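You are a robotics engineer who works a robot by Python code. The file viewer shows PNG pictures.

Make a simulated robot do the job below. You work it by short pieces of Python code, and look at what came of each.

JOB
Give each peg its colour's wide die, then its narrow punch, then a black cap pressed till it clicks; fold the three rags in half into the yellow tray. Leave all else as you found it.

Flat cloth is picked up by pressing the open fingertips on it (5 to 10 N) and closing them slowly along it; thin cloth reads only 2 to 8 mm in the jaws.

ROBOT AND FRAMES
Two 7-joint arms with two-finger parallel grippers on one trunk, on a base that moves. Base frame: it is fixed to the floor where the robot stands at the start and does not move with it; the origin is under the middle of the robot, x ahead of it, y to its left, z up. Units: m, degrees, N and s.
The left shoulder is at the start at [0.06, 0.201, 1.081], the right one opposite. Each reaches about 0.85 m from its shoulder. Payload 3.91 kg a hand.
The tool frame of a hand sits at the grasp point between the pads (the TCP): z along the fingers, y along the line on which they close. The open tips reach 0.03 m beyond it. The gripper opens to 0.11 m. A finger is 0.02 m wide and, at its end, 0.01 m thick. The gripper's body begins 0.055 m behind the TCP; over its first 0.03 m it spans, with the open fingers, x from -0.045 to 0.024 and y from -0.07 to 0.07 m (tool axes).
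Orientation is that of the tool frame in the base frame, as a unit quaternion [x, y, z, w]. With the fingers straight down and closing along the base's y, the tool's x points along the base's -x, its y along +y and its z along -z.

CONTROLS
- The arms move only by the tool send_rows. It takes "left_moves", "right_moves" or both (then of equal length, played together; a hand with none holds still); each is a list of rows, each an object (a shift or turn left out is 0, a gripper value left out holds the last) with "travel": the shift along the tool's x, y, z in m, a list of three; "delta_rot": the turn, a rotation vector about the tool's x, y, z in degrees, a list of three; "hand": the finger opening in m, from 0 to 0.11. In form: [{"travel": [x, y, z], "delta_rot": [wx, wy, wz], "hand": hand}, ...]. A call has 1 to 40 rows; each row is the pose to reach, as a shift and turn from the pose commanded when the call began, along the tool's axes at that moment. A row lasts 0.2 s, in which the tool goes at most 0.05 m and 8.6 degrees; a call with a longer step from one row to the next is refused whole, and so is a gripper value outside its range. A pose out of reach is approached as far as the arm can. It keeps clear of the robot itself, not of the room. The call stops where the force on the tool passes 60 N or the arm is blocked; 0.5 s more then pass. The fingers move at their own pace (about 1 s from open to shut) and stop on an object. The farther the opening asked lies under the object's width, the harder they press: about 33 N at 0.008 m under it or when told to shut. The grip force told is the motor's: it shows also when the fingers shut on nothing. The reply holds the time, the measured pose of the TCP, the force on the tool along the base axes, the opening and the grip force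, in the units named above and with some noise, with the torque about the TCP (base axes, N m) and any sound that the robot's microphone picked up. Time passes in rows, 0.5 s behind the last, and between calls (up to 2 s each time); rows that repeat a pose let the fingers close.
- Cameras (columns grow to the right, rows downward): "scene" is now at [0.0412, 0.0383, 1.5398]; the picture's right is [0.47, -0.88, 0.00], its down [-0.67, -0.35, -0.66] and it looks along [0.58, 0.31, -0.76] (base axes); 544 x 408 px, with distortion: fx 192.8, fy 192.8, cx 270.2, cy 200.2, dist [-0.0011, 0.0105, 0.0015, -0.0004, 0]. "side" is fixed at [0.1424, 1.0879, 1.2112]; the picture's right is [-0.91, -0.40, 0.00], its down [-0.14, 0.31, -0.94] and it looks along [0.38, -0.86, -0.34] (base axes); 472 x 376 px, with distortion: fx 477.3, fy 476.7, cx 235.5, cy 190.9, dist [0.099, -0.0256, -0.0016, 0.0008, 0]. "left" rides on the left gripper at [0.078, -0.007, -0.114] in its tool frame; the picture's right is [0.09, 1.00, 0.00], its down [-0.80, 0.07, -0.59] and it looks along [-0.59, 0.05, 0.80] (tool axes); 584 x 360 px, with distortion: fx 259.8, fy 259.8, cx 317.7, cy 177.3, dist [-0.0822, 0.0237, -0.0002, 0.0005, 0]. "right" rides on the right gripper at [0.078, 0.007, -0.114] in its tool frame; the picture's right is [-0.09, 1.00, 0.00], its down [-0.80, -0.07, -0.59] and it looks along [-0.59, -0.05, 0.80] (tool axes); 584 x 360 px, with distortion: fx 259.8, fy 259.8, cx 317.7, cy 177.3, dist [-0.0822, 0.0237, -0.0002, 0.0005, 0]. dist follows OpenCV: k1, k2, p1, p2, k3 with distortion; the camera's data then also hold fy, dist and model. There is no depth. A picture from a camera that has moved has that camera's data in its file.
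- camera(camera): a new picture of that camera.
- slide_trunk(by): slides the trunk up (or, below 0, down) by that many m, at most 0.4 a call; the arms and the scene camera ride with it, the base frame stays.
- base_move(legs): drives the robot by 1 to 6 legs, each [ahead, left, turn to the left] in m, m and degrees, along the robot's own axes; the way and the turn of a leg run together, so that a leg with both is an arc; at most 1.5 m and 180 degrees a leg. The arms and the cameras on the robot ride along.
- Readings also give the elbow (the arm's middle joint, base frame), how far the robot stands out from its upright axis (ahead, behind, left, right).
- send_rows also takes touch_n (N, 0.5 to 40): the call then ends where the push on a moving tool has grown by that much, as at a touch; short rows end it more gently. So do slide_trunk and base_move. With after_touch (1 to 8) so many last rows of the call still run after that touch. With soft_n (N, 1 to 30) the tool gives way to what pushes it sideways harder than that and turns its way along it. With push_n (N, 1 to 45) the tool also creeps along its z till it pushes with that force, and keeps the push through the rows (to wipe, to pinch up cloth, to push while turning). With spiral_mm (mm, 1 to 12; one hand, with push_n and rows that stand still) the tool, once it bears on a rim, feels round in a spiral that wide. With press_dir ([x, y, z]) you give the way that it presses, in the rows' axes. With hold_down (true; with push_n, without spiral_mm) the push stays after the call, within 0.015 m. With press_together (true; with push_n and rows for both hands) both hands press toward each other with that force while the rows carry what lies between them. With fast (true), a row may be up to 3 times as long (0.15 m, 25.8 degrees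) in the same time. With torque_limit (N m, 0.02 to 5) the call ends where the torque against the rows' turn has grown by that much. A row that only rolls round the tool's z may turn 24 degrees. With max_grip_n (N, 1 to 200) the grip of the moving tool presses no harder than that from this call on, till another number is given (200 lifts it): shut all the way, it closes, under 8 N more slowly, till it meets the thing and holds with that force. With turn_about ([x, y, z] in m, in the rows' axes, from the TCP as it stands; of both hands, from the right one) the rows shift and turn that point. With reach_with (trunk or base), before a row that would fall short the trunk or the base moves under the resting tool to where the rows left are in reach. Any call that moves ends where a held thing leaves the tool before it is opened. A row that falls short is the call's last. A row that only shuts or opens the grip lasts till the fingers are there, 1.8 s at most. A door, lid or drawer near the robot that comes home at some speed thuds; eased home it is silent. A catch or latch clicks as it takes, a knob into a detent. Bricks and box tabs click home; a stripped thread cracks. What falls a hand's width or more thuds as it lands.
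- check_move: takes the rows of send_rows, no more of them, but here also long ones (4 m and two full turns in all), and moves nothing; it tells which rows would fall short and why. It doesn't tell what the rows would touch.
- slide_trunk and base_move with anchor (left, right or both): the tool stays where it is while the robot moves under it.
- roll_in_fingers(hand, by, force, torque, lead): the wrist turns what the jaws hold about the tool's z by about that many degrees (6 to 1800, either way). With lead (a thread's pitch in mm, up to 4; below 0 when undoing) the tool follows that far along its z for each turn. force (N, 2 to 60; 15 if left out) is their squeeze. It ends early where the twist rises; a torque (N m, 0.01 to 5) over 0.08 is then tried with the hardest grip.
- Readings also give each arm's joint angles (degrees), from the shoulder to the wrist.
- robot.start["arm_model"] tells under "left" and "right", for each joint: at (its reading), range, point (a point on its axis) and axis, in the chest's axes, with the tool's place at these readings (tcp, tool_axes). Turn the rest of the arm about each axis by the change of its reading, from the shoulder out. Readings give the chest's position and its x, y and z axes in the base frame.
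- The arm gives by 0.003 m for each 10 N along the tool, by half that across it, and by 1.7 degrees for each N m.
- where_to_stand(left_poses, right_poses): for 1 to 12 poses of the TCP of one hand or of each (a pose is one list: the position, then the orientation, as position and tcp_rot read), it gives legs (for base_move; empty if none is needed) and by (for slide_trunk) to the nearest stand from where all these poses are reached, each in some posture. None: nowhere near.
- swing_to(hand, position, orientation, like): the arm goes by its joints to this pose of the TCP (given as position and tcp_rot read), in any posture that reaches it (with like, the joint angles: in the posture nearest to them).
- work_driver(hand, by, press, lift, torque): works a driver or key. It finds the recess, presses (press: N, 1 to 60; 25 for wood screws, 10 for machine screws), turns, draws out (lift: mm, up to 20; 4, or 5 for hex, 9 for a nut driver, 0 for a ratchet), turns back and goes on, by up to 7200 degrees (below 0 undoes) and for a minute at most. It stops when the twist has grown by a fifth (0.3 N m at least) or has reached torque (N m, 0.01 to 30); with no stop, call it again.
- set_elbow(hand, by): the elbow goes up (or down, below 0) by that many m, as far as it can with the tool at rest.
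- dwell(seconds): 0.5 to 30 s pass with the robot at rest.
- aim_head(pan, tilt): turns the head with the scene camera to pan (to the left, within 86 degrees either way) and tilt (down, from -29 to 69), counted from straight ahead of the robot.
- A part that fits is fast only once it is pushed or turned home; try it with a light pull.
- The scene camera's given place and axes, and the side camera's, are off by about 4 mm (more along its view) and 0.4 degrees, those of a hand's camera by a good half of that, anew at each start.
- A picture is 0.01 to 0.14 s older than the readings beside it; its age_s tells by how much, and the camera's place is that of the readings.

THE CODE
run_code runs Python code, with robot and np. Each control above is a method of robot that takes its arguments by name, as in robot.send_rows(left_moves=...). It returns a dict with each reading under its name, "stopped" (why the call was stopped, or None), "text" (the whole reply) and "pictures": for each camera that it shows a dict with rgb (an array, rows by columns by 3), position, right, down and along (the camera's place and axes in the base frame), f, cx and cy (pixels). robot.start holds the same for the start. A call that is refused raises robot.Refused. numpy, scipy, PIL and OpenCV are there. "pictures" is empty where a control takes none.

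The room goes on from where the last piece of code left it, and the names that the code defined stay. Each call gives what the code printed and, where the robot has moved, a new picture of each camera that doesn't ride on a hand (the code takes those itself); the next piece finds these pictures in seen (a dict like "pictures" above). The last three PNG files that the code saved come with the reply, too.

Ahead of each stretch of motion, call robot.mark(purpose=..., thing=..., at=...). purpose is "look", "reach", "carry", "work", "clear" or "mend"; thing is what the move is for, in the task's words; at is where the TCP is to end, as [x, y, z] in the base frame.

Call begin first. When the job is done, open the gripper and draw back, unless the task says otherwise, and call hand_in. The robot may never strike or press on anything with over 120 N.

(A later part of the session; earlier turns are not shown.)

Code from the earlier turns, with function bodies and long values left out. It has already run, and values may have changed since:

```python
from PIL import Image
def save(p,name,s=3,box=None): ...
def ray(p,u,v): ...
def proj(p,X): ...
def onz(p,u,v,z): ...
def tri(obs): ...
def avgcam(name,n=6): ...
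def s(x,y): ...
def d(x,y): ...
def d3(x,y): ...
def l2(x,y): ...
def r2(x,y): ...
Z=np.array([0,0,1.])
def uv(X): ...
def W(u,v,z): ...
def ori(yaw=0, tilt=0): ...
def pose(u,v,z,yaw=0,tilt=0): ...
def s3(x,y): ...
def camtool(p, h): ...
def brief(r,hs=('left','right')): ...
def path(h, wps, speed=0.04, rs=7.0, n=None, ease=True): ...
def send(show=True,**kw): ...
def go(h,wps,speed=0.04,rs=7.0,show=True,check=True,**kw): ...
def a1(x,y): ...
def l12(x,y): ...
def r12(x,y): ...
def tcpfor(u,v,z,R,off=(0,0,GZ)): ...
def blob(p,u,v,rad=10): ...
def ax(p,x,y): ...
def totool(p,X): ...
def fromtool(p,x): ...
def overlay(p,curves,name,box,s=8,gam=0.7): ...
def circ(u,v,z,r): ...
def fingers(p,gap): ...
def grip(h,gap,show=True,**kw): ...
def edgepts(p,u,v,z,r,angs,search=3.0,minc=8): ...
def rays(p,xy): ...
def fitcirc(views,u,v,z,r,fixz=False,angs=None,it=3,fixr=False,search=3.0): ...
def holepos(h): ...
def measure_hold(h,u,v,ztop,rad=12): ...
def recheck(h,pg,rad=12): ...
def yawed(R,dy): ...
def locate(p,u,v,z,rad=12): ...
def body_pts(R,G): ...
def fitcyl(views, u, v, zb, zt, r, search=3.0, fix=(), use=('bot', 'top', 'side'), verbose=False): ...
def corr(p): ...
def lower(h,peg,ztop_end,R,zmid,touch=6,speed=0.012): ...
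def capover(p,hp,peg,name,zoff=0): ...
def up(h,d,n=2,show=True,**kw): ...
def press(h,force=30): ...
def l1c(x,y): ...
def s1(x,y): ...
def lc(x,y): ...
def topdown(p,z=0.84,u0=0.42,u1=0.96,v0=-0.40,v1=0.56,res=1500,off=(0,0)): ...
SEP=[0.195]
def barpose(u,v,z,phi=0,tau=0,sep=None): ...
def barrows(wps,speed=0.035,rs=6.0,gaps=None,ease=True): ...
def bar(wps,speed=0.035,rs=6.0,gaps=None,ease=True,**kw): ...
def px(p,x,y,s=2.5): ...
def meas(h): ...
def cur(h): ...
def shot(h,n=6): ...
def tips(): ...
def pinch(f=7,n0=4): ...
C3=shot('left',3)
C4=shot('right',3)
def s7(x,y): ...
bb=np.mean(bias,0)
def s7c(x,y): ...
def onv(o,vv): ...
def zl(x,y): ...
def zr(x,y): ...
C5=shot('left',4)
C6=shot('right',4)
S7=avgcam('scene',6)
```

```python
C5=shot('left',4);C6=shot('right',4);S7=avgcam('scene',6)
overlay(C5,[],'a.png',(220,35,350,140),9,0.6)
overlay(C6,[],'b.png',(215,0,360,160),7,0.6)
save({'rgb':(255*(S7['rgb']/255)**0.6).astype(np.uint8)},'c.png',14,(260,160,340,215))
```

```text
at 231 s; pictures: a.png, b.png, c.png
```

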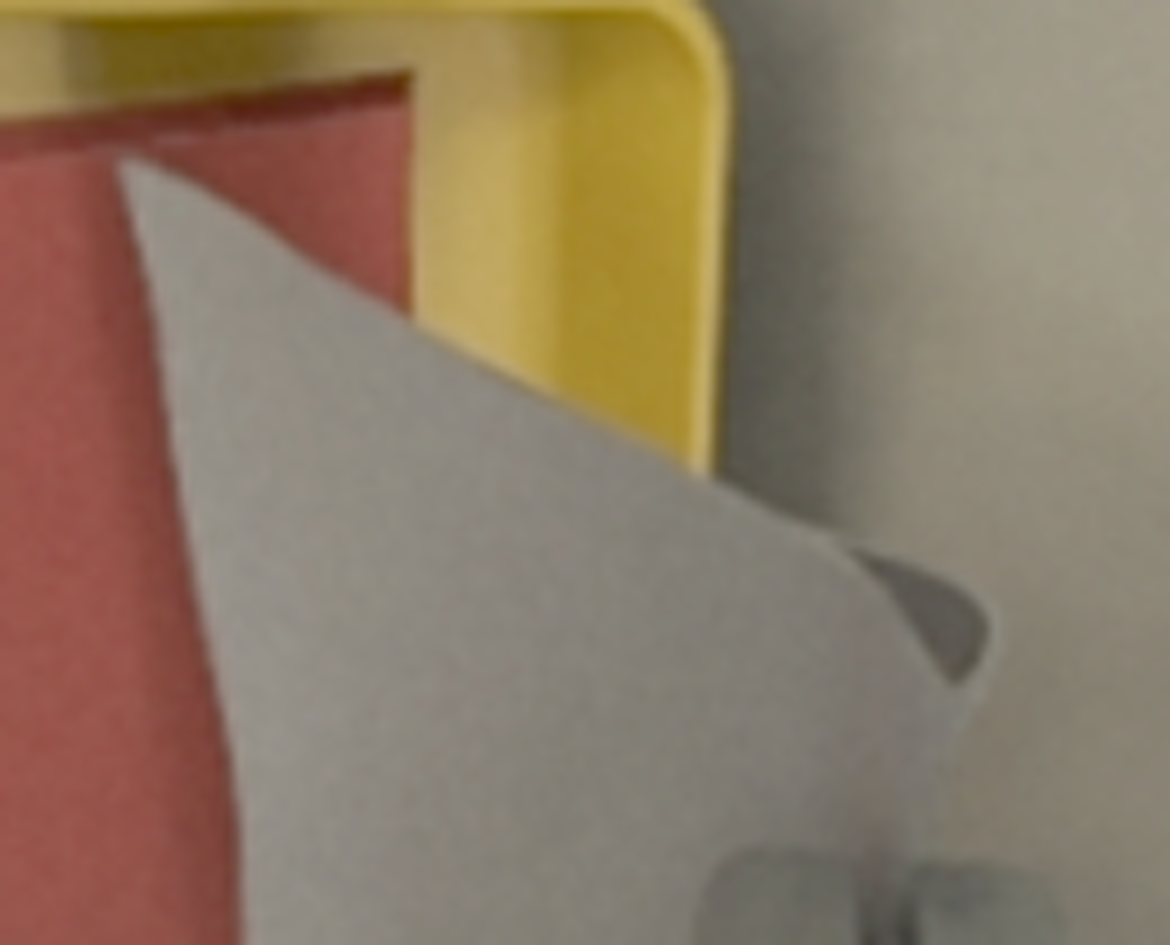

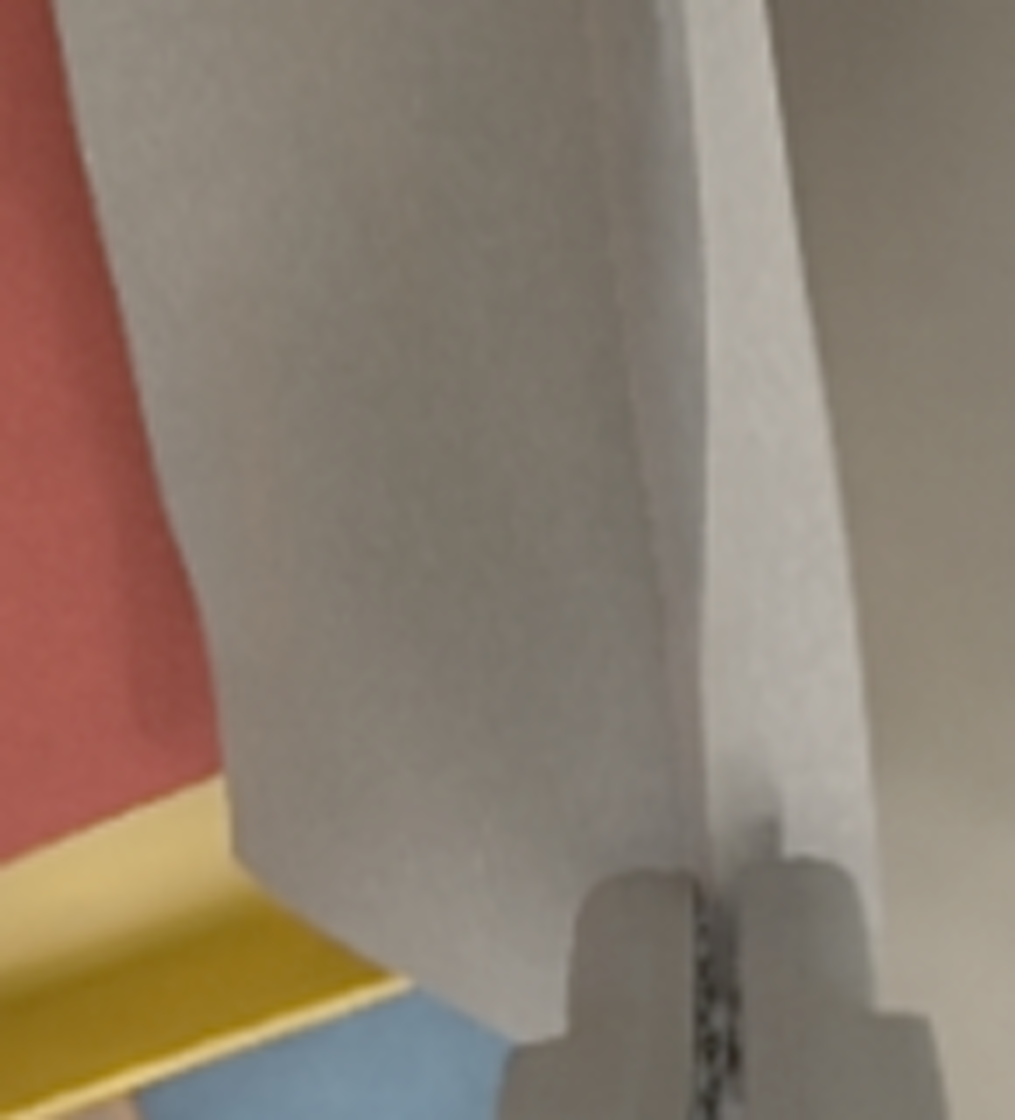

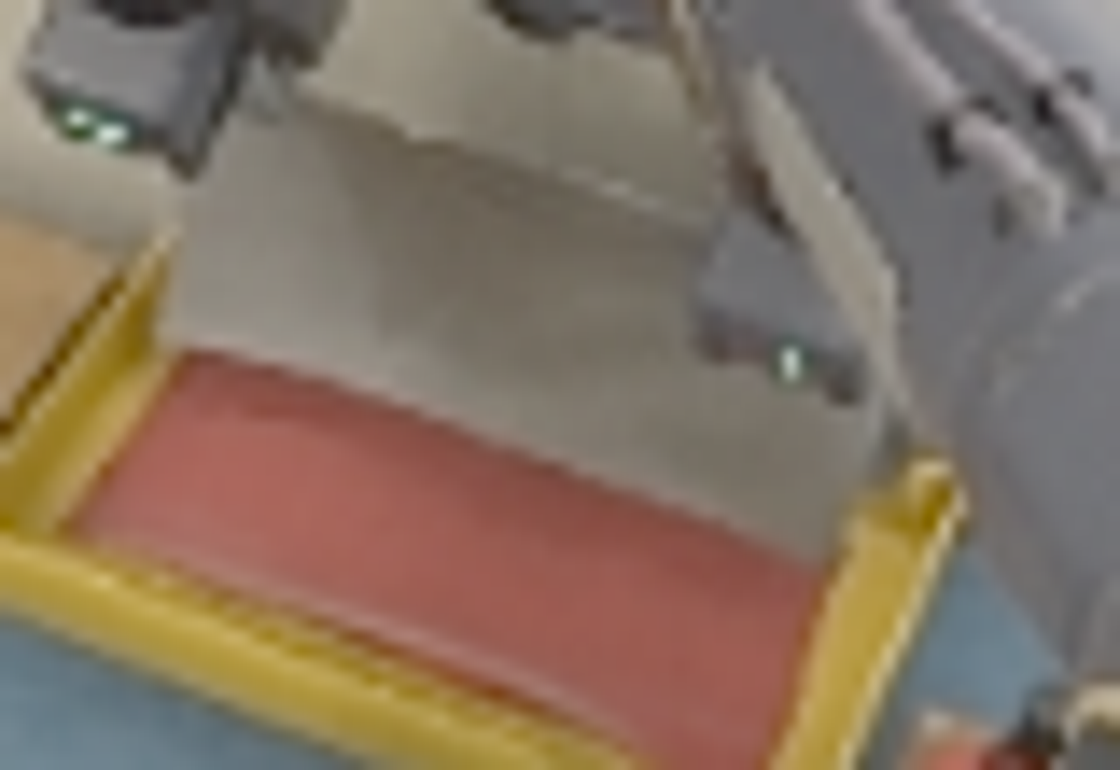

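```python
def zl(x,y): return (C5,220+x/9-.5,35+y/9-.5)
def zr(x,y): return (C6,215+x/7-.5,y/7-.5)
def zs(x,y): return (S7,260+x/14-.5-bb[0],160+y/14-.5-bb[1])
for a,b in [(zl(118,157),zs(153,342)),(zr(233,852),zs(818,568))]:
    X,e=tri([a,b]);print(uv(X).round(4),e)
for vv in (0.5,0.504):
    print([onv(zl(*q),vv)[[0,2]] for q in [(118,157),(320,265),(550,395),(720,485),(850,560),(950,685)]])
print('far layer',[onv(zl(*q),0.5)[[0,2]] for q in [(900,560),(995,620)]])
print('bottom edge left cam on z',[[uv(onz(*zl(*q),z))[:2].round(3) for q in [(118,157),(180,500),(240,800)]] for z in (0.865,0.875)])
print('bottom edge right cam on z',[[uv(onz(*zr(*q),z))[:2].round(3) for q in [(50,0),(150,430),(215,660),(233,852)]] for z in (0.865,0.875)])
print('right side edge',[onv(zr(*q),0.256)[[0,2]] for q in [(233,852),(330,940),(510,1040)]])
```

```text
[0.8657 0.5045 0.8655] [0.0002, 0.0002]
[0.8642 0.2613 0.8786] [0.0025, 0.0025]
[array([0.872, 0.844]), array([0.875, 0.892]), array([0.877, 0.935]), array([0.879, 0.958]), array([0.88 , 0.975]), array([0.874, 0.995])]
[array([0.866, 0.864]), array([0.869, 0.908]), array([0.871, 0.947]), array([0.873, 0.969]), array([0.873, 0.984]), array([0.868, 1.003])]
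far layer [array([0.883, 0.976]), array([0.883, 0.987])]
bottom edge left cam on z [[array([0.866, 0.504]), array([0.87 , 0.471]), array([0.874, 0.436])], [array([0.863, 0.506]), array([0.866, 0.474]), array([0.87 , 0.441])]]
bottom edge right cam on z [[array([0.872, 0.358]), array([0.872, 0.311]), array([0.873, 0.281]), array([0.869, 0.253])], [array([0.869, 0.358]), array([0.869, 0.313]), array([0.871, 0.284]), array([0.867, 0.258])]]
right side edge [array([0.868, 0.871]), array([0.868, 0.907]), array([0.874, 0.945])]
at 231 s; pictures: none, as the robot has not moved
```

```python
robot.mark(purpose='carry',thing='grey rag',at=list(barpose(0.79,0.376,0.86,0,22)['right'][0]))
r=bar([(0.905,0.376,0.981,0,37),(0.918,0.376,0.968,0,38)],speed=0.011,rs=3,show=False);print(tips())
r=bar([(0.90,0.376,0.963,0,34),(0.88,0.376,0.9575,0,30),(0.86,0.376,0.945,0,27),(0.84,0.376,0.925,0,25)],speed=0.019,rs=4,ease=False);print(tips())
C5=shot('left',4);C6=shot('right',4)
overlay(C5,[],'a.png',(230,25,420,175),7,0.7)
overlay(C6,[],'b.png',(220,0,420,180),6,0.7)
```

```text
{'left': array([0.9178, 0.4735, 0.9681]), 'right': array([0.918 , 0.279 , 0.9682])}
t 234.2 stopped None
  left uvz [0.8273 0.473  0.9524] F [-0.  -0.6  0.7] gap 0.002 grip 33.2 elb [0.48 0.51 1.31] q [17.1, 37.6, 10.2, 86.7, -39.2, 32.4, -75.5]
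  right uvz [0.8265 0.2789 0.9516] F [ 0.   0.6 -0.2] gap 0.0023 grip 33.0 elb [0.5  0.13 1.27] q [-46.4, 68.6, -23.6, 60.9, -12.1, 44.1, 132.4]
  > left joints allow a turn about the tool's z of: [110.0, -320.0]
  > right joints allow a turn about the tool's z of: [70.0, -330.0]
{'left': array([0.84  , 0.4732, 0.9252]), 'right': array([0.8392, 0.279 , 0.9244])}
at 234 s; pictures: scene, side, a.png, b.png
```

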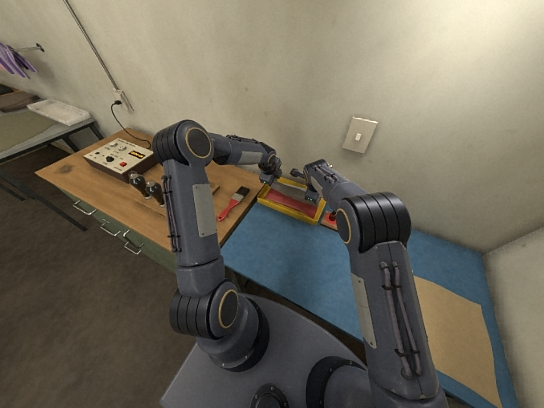

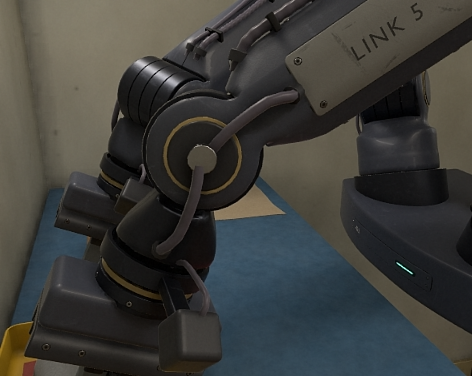

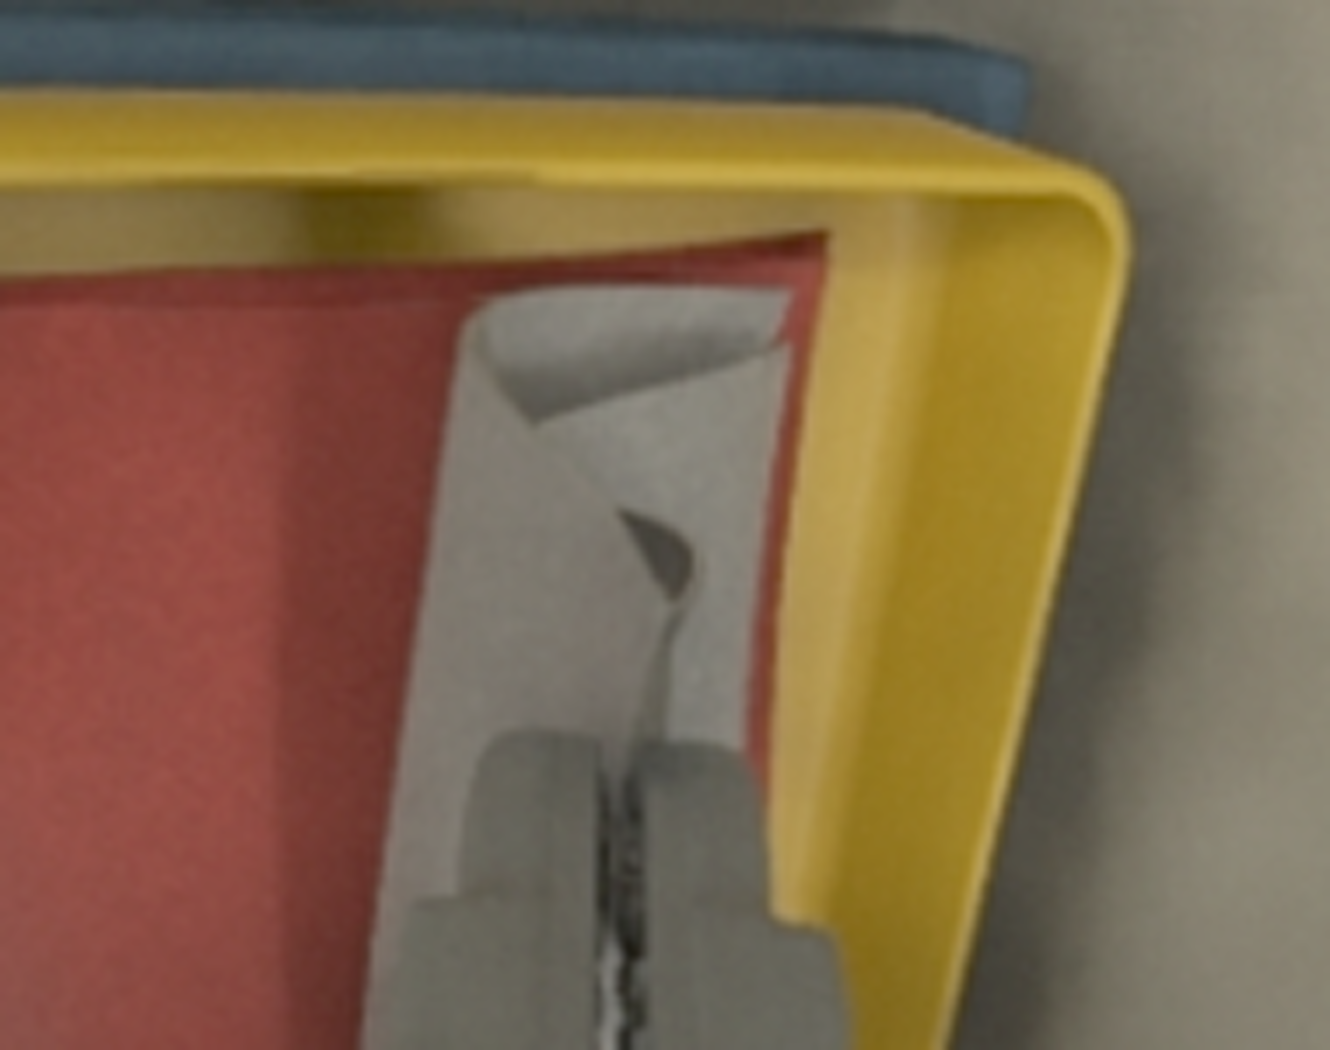

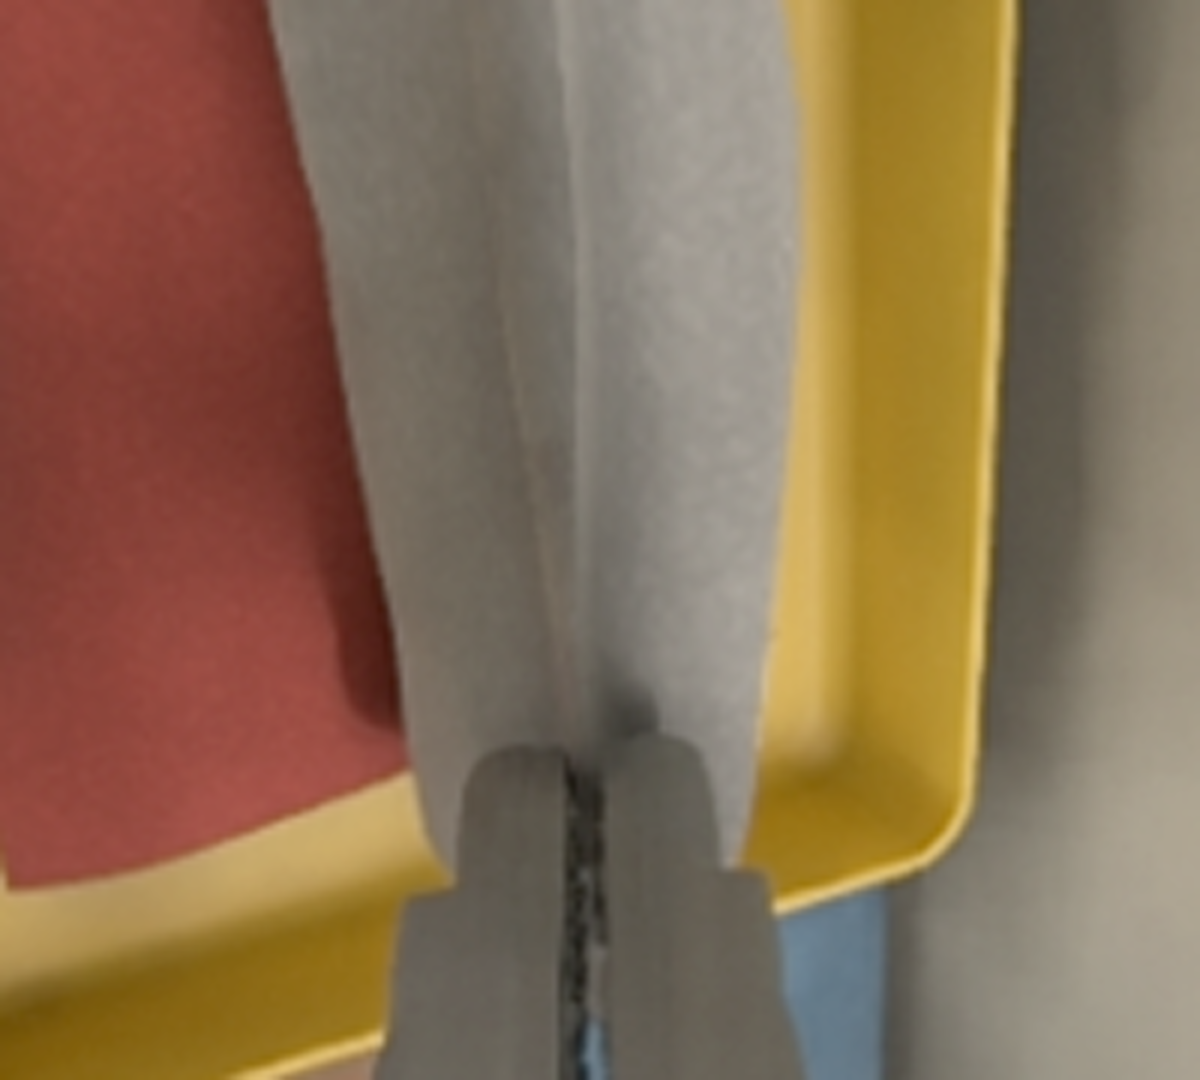

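```python
r=bar([(0.815,0.376,0.893,0,24),(0.793,0.376,0.861,0,22)],speed=0.012,rs=4);print(tips())
C5=shot('left',4);C6=shot('right',4);save(C5,'a.png',2.5);save(C6,'b.png',2.5)
```

```text
t 236.3 stopped None
  left uvz [0.7819 0.472  0.8891] F [ 0.2 -0.   0.9] gap 0.002 grip 32.4 elb [0.49 0.51 1.3 ] q [17.6, 39.4, 5.1, 96.1, -43.0, 23.0, -71.4]
  right uvz [0.7824 0.2793 0.889 ] F [-0.2  0.3 -0.3] gap 0.0023 grip 33.4 elb [0.49 0.15 1.27] q [-48.9, 70.7, -24.0, 70.9, -11.1, 35.7, 136.1]
  > left joints allow a turn about the tool's z of: [120.0, -330.0]
  > right joints allow a turn about the tool's z of: [70.0, -340.0]
{'left': array([0.7932, 0.4719, 0.8613]), 'right': array([0.7936, 0.2793, 0.8612])}
at 236 s; pictures: scene, side, a.png, b.png
```

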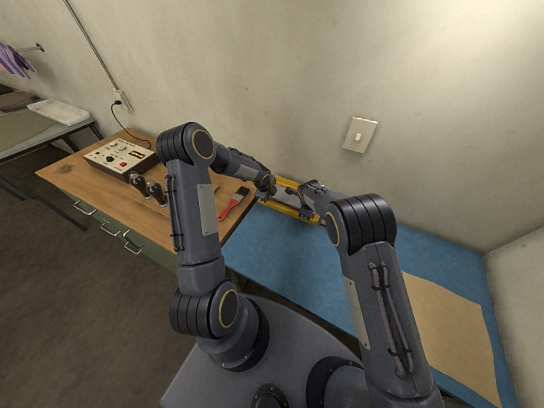

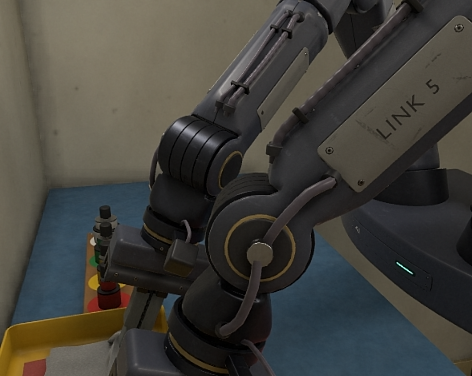

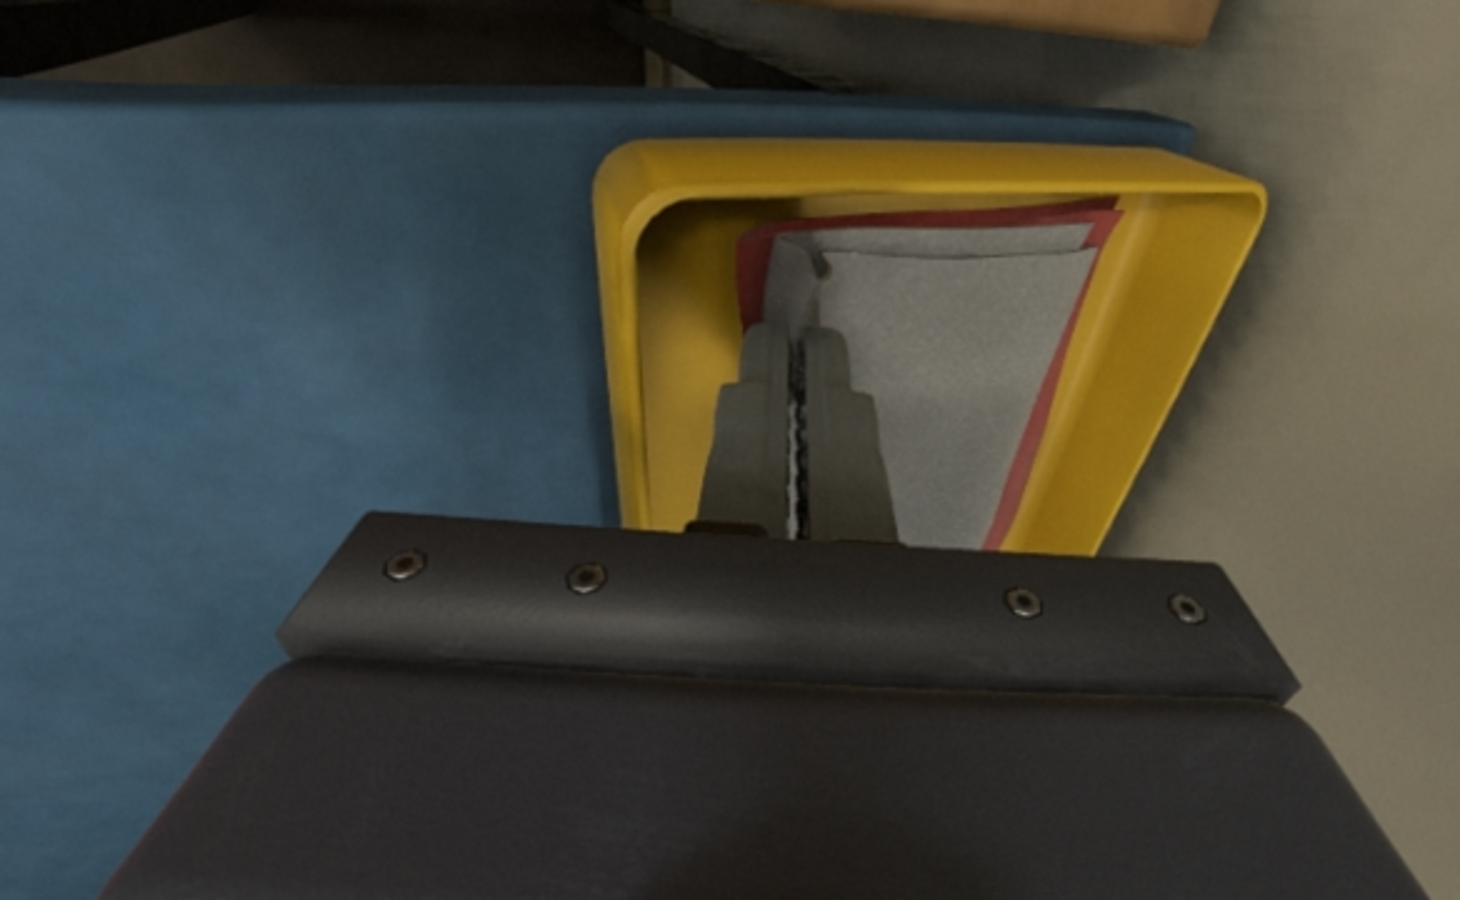

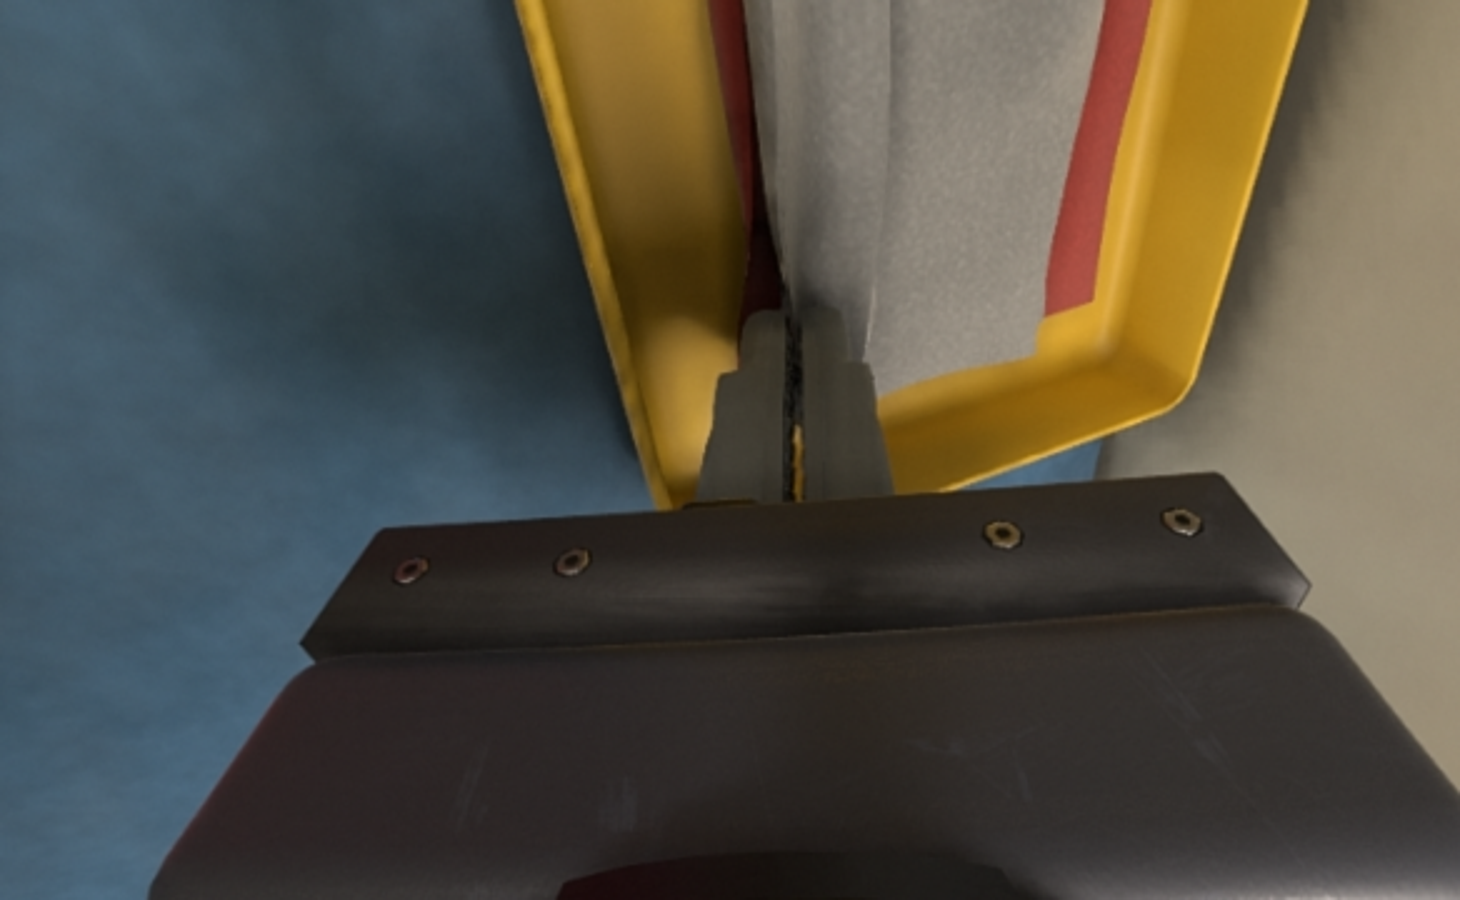

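```python
print('L',[uv(onz(*px(C5,*q),0.85)).round(3) for q in [(1095,222),(1098,247)]],'R',uv(onz(*px(C6,1037,352),0.85)).round(3))
robot.mark(purpose='clear',thing='grey rag',at=list(barpose(0.76,0.37,0.935,0,16)['right'][0]))
r=send(False,left_moves=[{'hand':0.016}],right_moves=[{'hand':0.016}])
SEP[0]=0.195
r=bar([(0.785,0.376,0.886,0,21),(0.755,0.365,0.94,0,15)],speed=0.026);print(tips())
C7=shot('left',4);C8=shot('right',4);save(C7,'a.png',2.5);save(C8,'b.png',2.5)
```

```text
L [array([0.892, 0.502, 0.85 ]), array([0.896, 0.494, 0.85 ])] R [0.881 0.249 0.85 ]
t 238.5 stopped None
  left uvz [0.7474 0.4624 0.9695] F [0.  0.4 0.3] gap 0.0162 grip 0.1 elb [0.44 0.51 1.34] q [17.5, 28.5, 11.6, 97.0, -35.3, 41.6, -76.6]
  right uvz [0.747  0.268  0.9689] F [ 0.1  0.  -0.3] gap 0.0162 grip 0.2 elb [0.47 0.11 1.32] q [-50.3, 59.5, -21.5, 73.4, -8.7, 49.5, 131.6]
  > left joints allow a turn about the tool's z of: [110.0, -310.0]
  > right joints allow a turn about the tool's z of: [70.0, -330.0]
{'left': array([0.7552, 0.4624, 0.9405]), 'right': array([0.7548, 0.2679, 0.9399])}
at 239 s; pictures: scene, side, a.png, b.png
```

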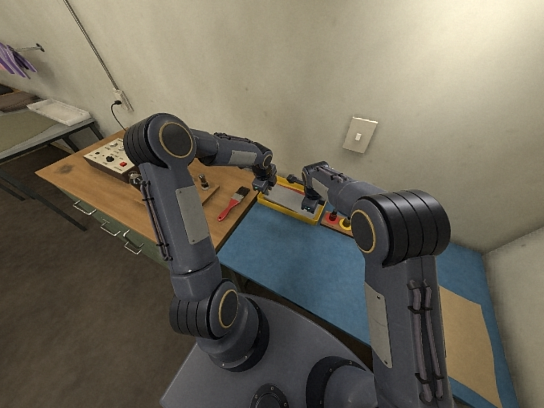

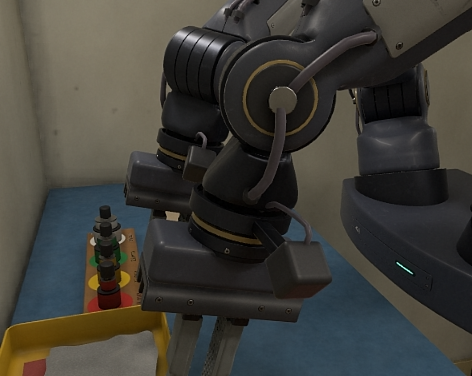

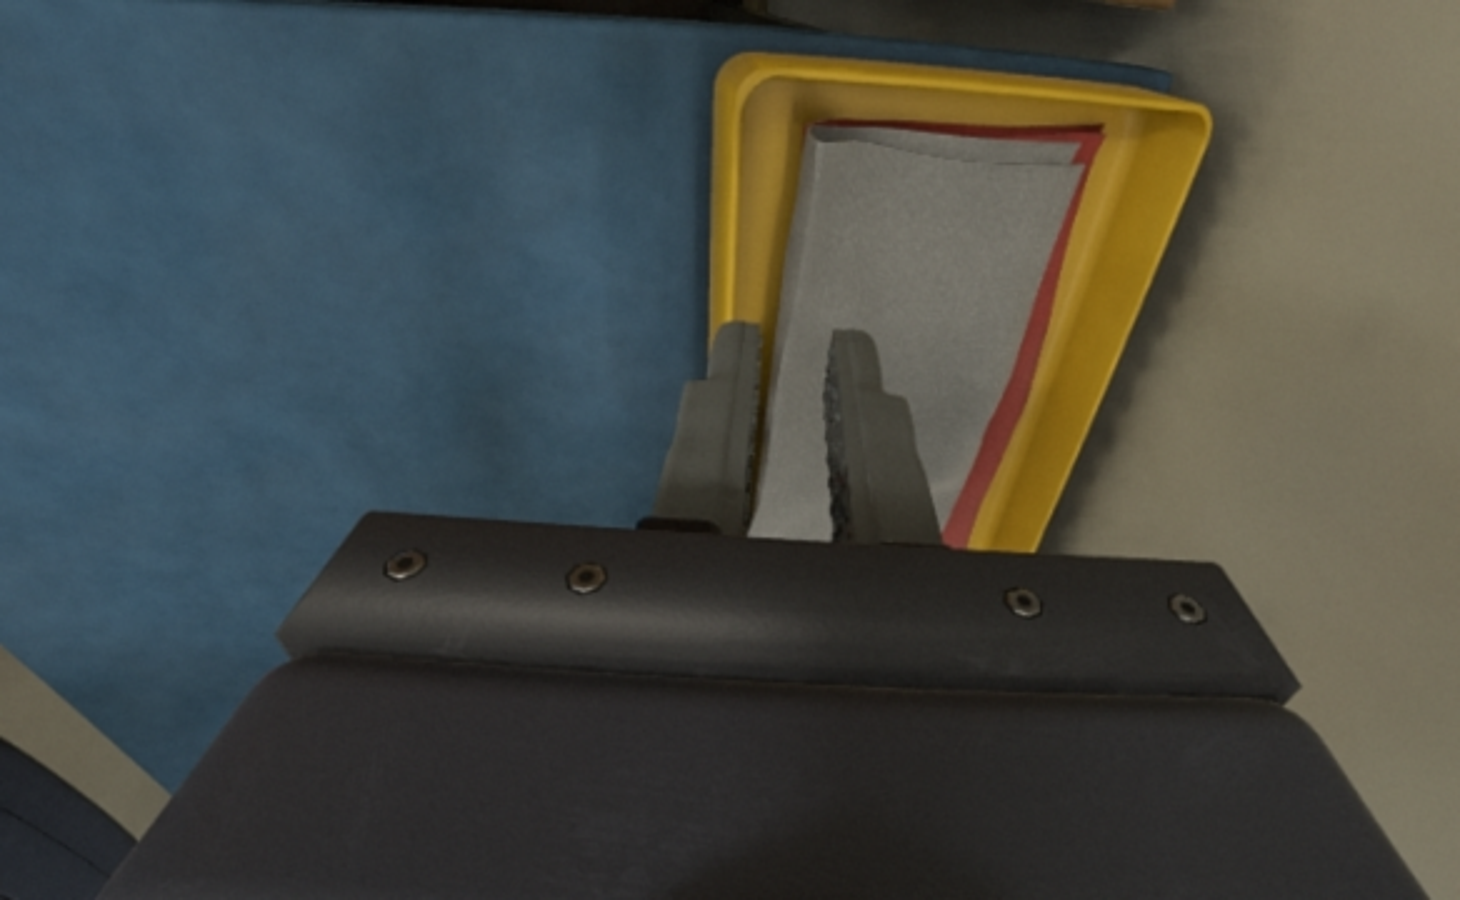

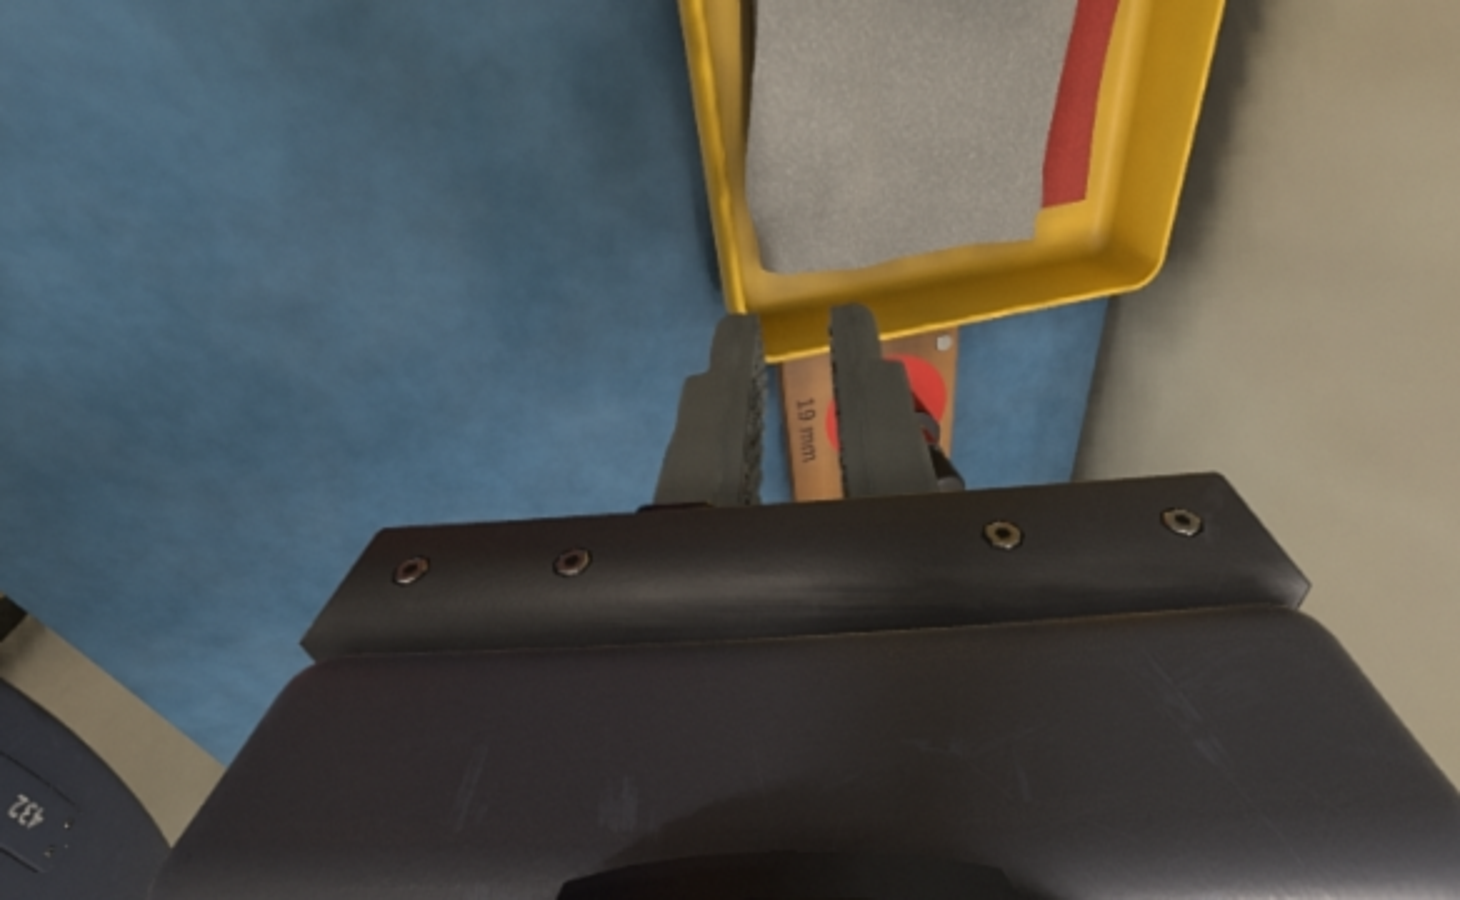

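```python
print('L fold/top/low',[uv(onz(*px(C7,*q),0.852)).round(3) for q in [(812,135),(1087,163),(1082,143)]])
print('R fold/top',[uv(onz(*px(C8,*q),0.851)).round(3) for q in [(765,268),(746,180),(1033,240)]])
robot.mark(purpose='reach',thing='tan rag',at=list(barpose(0.589,-0.215,0.8435,0,0)['right'][0]))
r=bar([(0.68,0.25,0.955,0,8),(0.605,-0.02,0.95,0,1),(0.59,-0.18,0.915,0,0),(0.589,-0.213,0.875,0,0)],speed=0.04,gaps=[0.04]*4);print(tips(),r['stands out'])
C7=shot('left',3);C8=shot('right',3)
D5=avgcam('side',4)
save(D5,'a.png',5,(0,280,220,376))
Image.fromarray(np.hstack([topdown(C7,0.84,v0=-0.4,v1=0.1,u1=0.8),topdown(C8,0.839,v0=-0.45,v1=-0.05,u1=0.8)])).save('b.png')
```

```text
L fold/top/low [array([0.782, 0.499, 0.852]), array([0.896, 0.494, 0.852]), array([0.89 , 0.502, 0.852])]
R fold/top [array([0.766, 0.256, 0.851]), array([0.763, 0.289, 0.851]), array([0.879, 0.248, 0.851])]
t 243.3 stopped None
  left uvz [ 0.5897 -0.1167  0.904 ] F [0.  0.2 0. ] gap 0.0403 grip 0.1 elb [0.5  0.16 1.23] q [-47.1, 77.2, 18.8, 58.2, -32.7, 67.1, -16.6]
  right uvz [ 0.5887 -0.3114  0.904 ] F [ 0.   0.2 -0.1] gap 0.0403 grip 0.0 elb [ 0.43 -0.18  1.35] q [13.8, 27.6, -31.6, 102.1, -1.5, 40.5, 50.0]
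  > left joints allow a turn about the tool's z of: [160.0, -220.0]
  > right joints allow a turn about the tool's z of: [160.0, -260.0]
{'left': array([ 0.5896, -0.1165,  0.874 ]), 'right': array([ 0.5887, -0.3113,  0.874 ])} [0.43, 0.29, 0.3, 0.53]
at 243 s; pictures: scene, side, a.png, b.png
```

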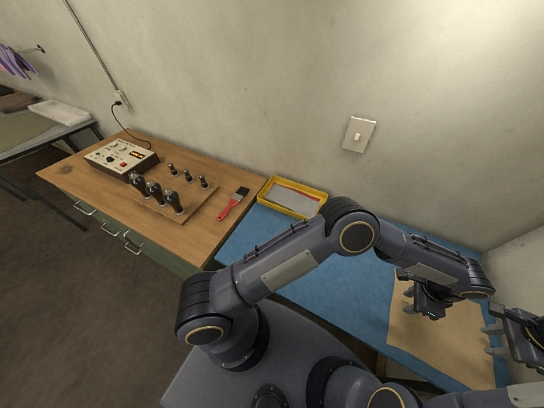

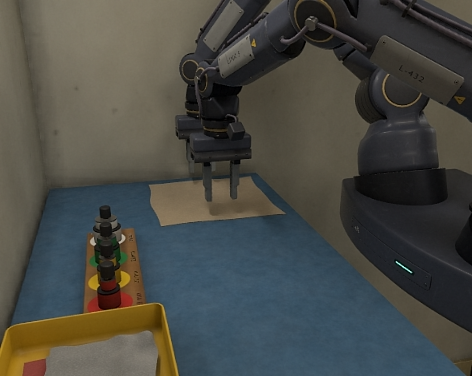

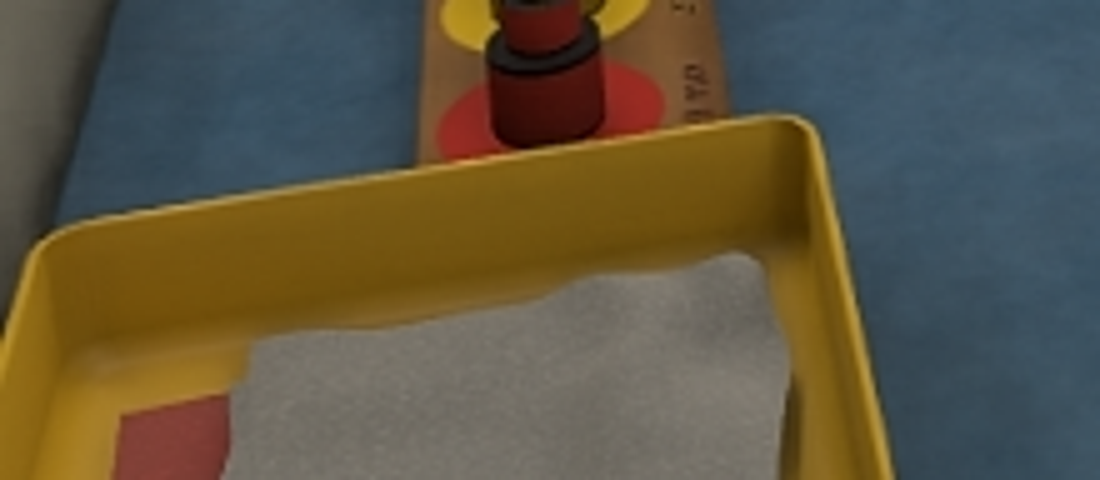

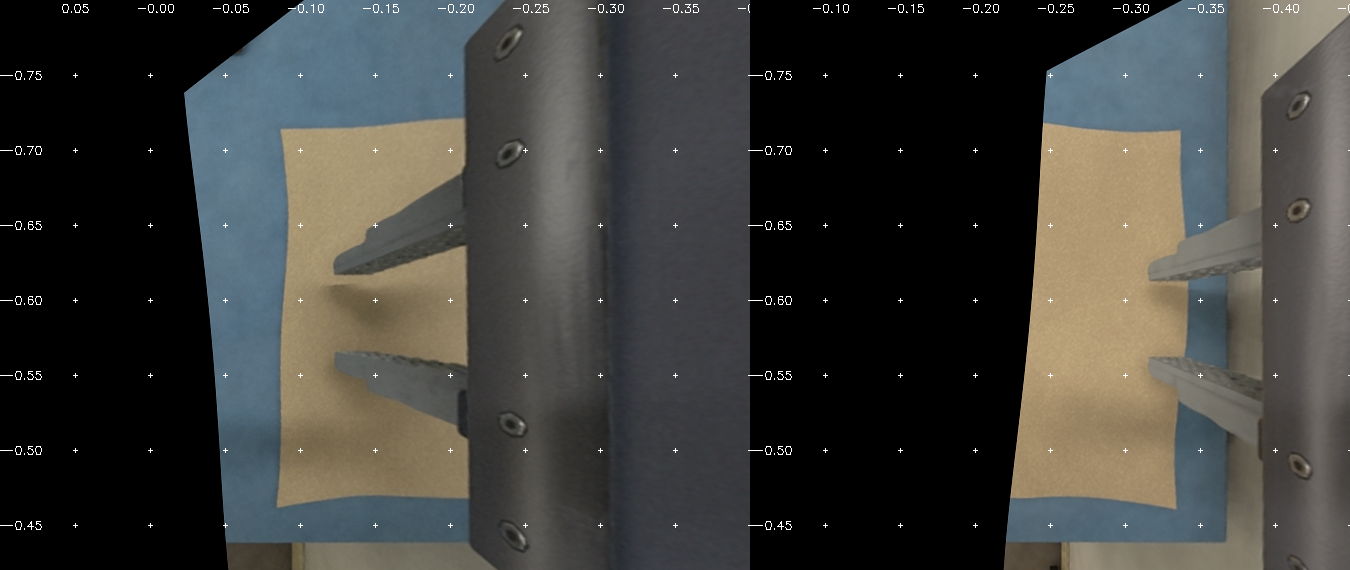

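```python
r=bar([(0.5885,-0.2135,0.8435,-0.2)],speed=0.016,show=False);print(tips())
robot.mark(purpose='work',thing='tan rag',at=list(meas('right')[0]-Z*0.0015))
rows=[{}]*4+[{'hand':0.014}]
r=send(left_moves=rows,right_moves=rows,push_n=7)
if max(r['left_finger_gap'],r['right_finger_gap'])<0.02:
    r=send(left_moves=[{'hand':0.0}]*2,right_moves=[{'hand':0.0}]*2)
print(tips())
C3=shot('left',3);C4=shot('right',3);save(C3,'a.png',2.5);save(C4,'b.png',2.5)
```

```text
{'left': array([ 0.5885, -0.1155,  0.8431]), 'right': array([ 0.5877, -0.3103,  0.8434])}
t 247.4 stopped stopped in row 5 (right hand): the held thing left the tool; the commanded pose is now the measured one
  left uvz [ 0.5886 -0.117   0.8715] F [1.1 0.8 1.7] gap 0.0116 grip 0.0 elb [0.51 0.15 1.22] q [-46.9, 80.2, 17.8, 58.6, -33.6, 63.7, -16.8]
  right uvz [ 0.5882 -0.3109  0.872 ] F [0.1 0.6 0.9] gap 0.0116 grip 0.1 elb [ 0.45 -0.19  1.33] q [16.6, 31.8, -30.1, 102.4, 0.7, 35.9, 48.7]
  > left joints allow a turn about the tool's z of: [160.0, -220.0]
  > right joints allow a turn about the tool's z of: [170.0, -260.0]
  > stopped in row 5 (right hand): the held thing left the tool; the commanded pose is now the measured one
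t 248.9 stopped None
  left uvz [ 0.5882 -0.117   0.8716] F [0.8 0.8 2.3] gap 0.0023 grip 32.8 elb [0.51 0.15 1.22] q [-46.9, 79.9, 17.7, 59.1, -33.7, 63.1, -16.6]
  right uvz [ 0.588  -0.3106  0.8721] F [0.  0.2 0.4] gap 0.002 grip 32.7 elb [ 0.45 -0.19  1.33] q [16.3, 31.8, -30.3, 102.6, 0.5, 35.6, 48.9]
  > left joints allow a turn about the tool's z of: [160.0, -220.0]
  > right joints allow a turn about the tool's z of: [170.0, -260.0]
{'left': array([ 0.5884, -0.117 ,  0.8416]), 'right': array([ 0.588 , -0.3107,  0.8421])}
at 249 s; pictures: scene, side, a.png, b.png
```

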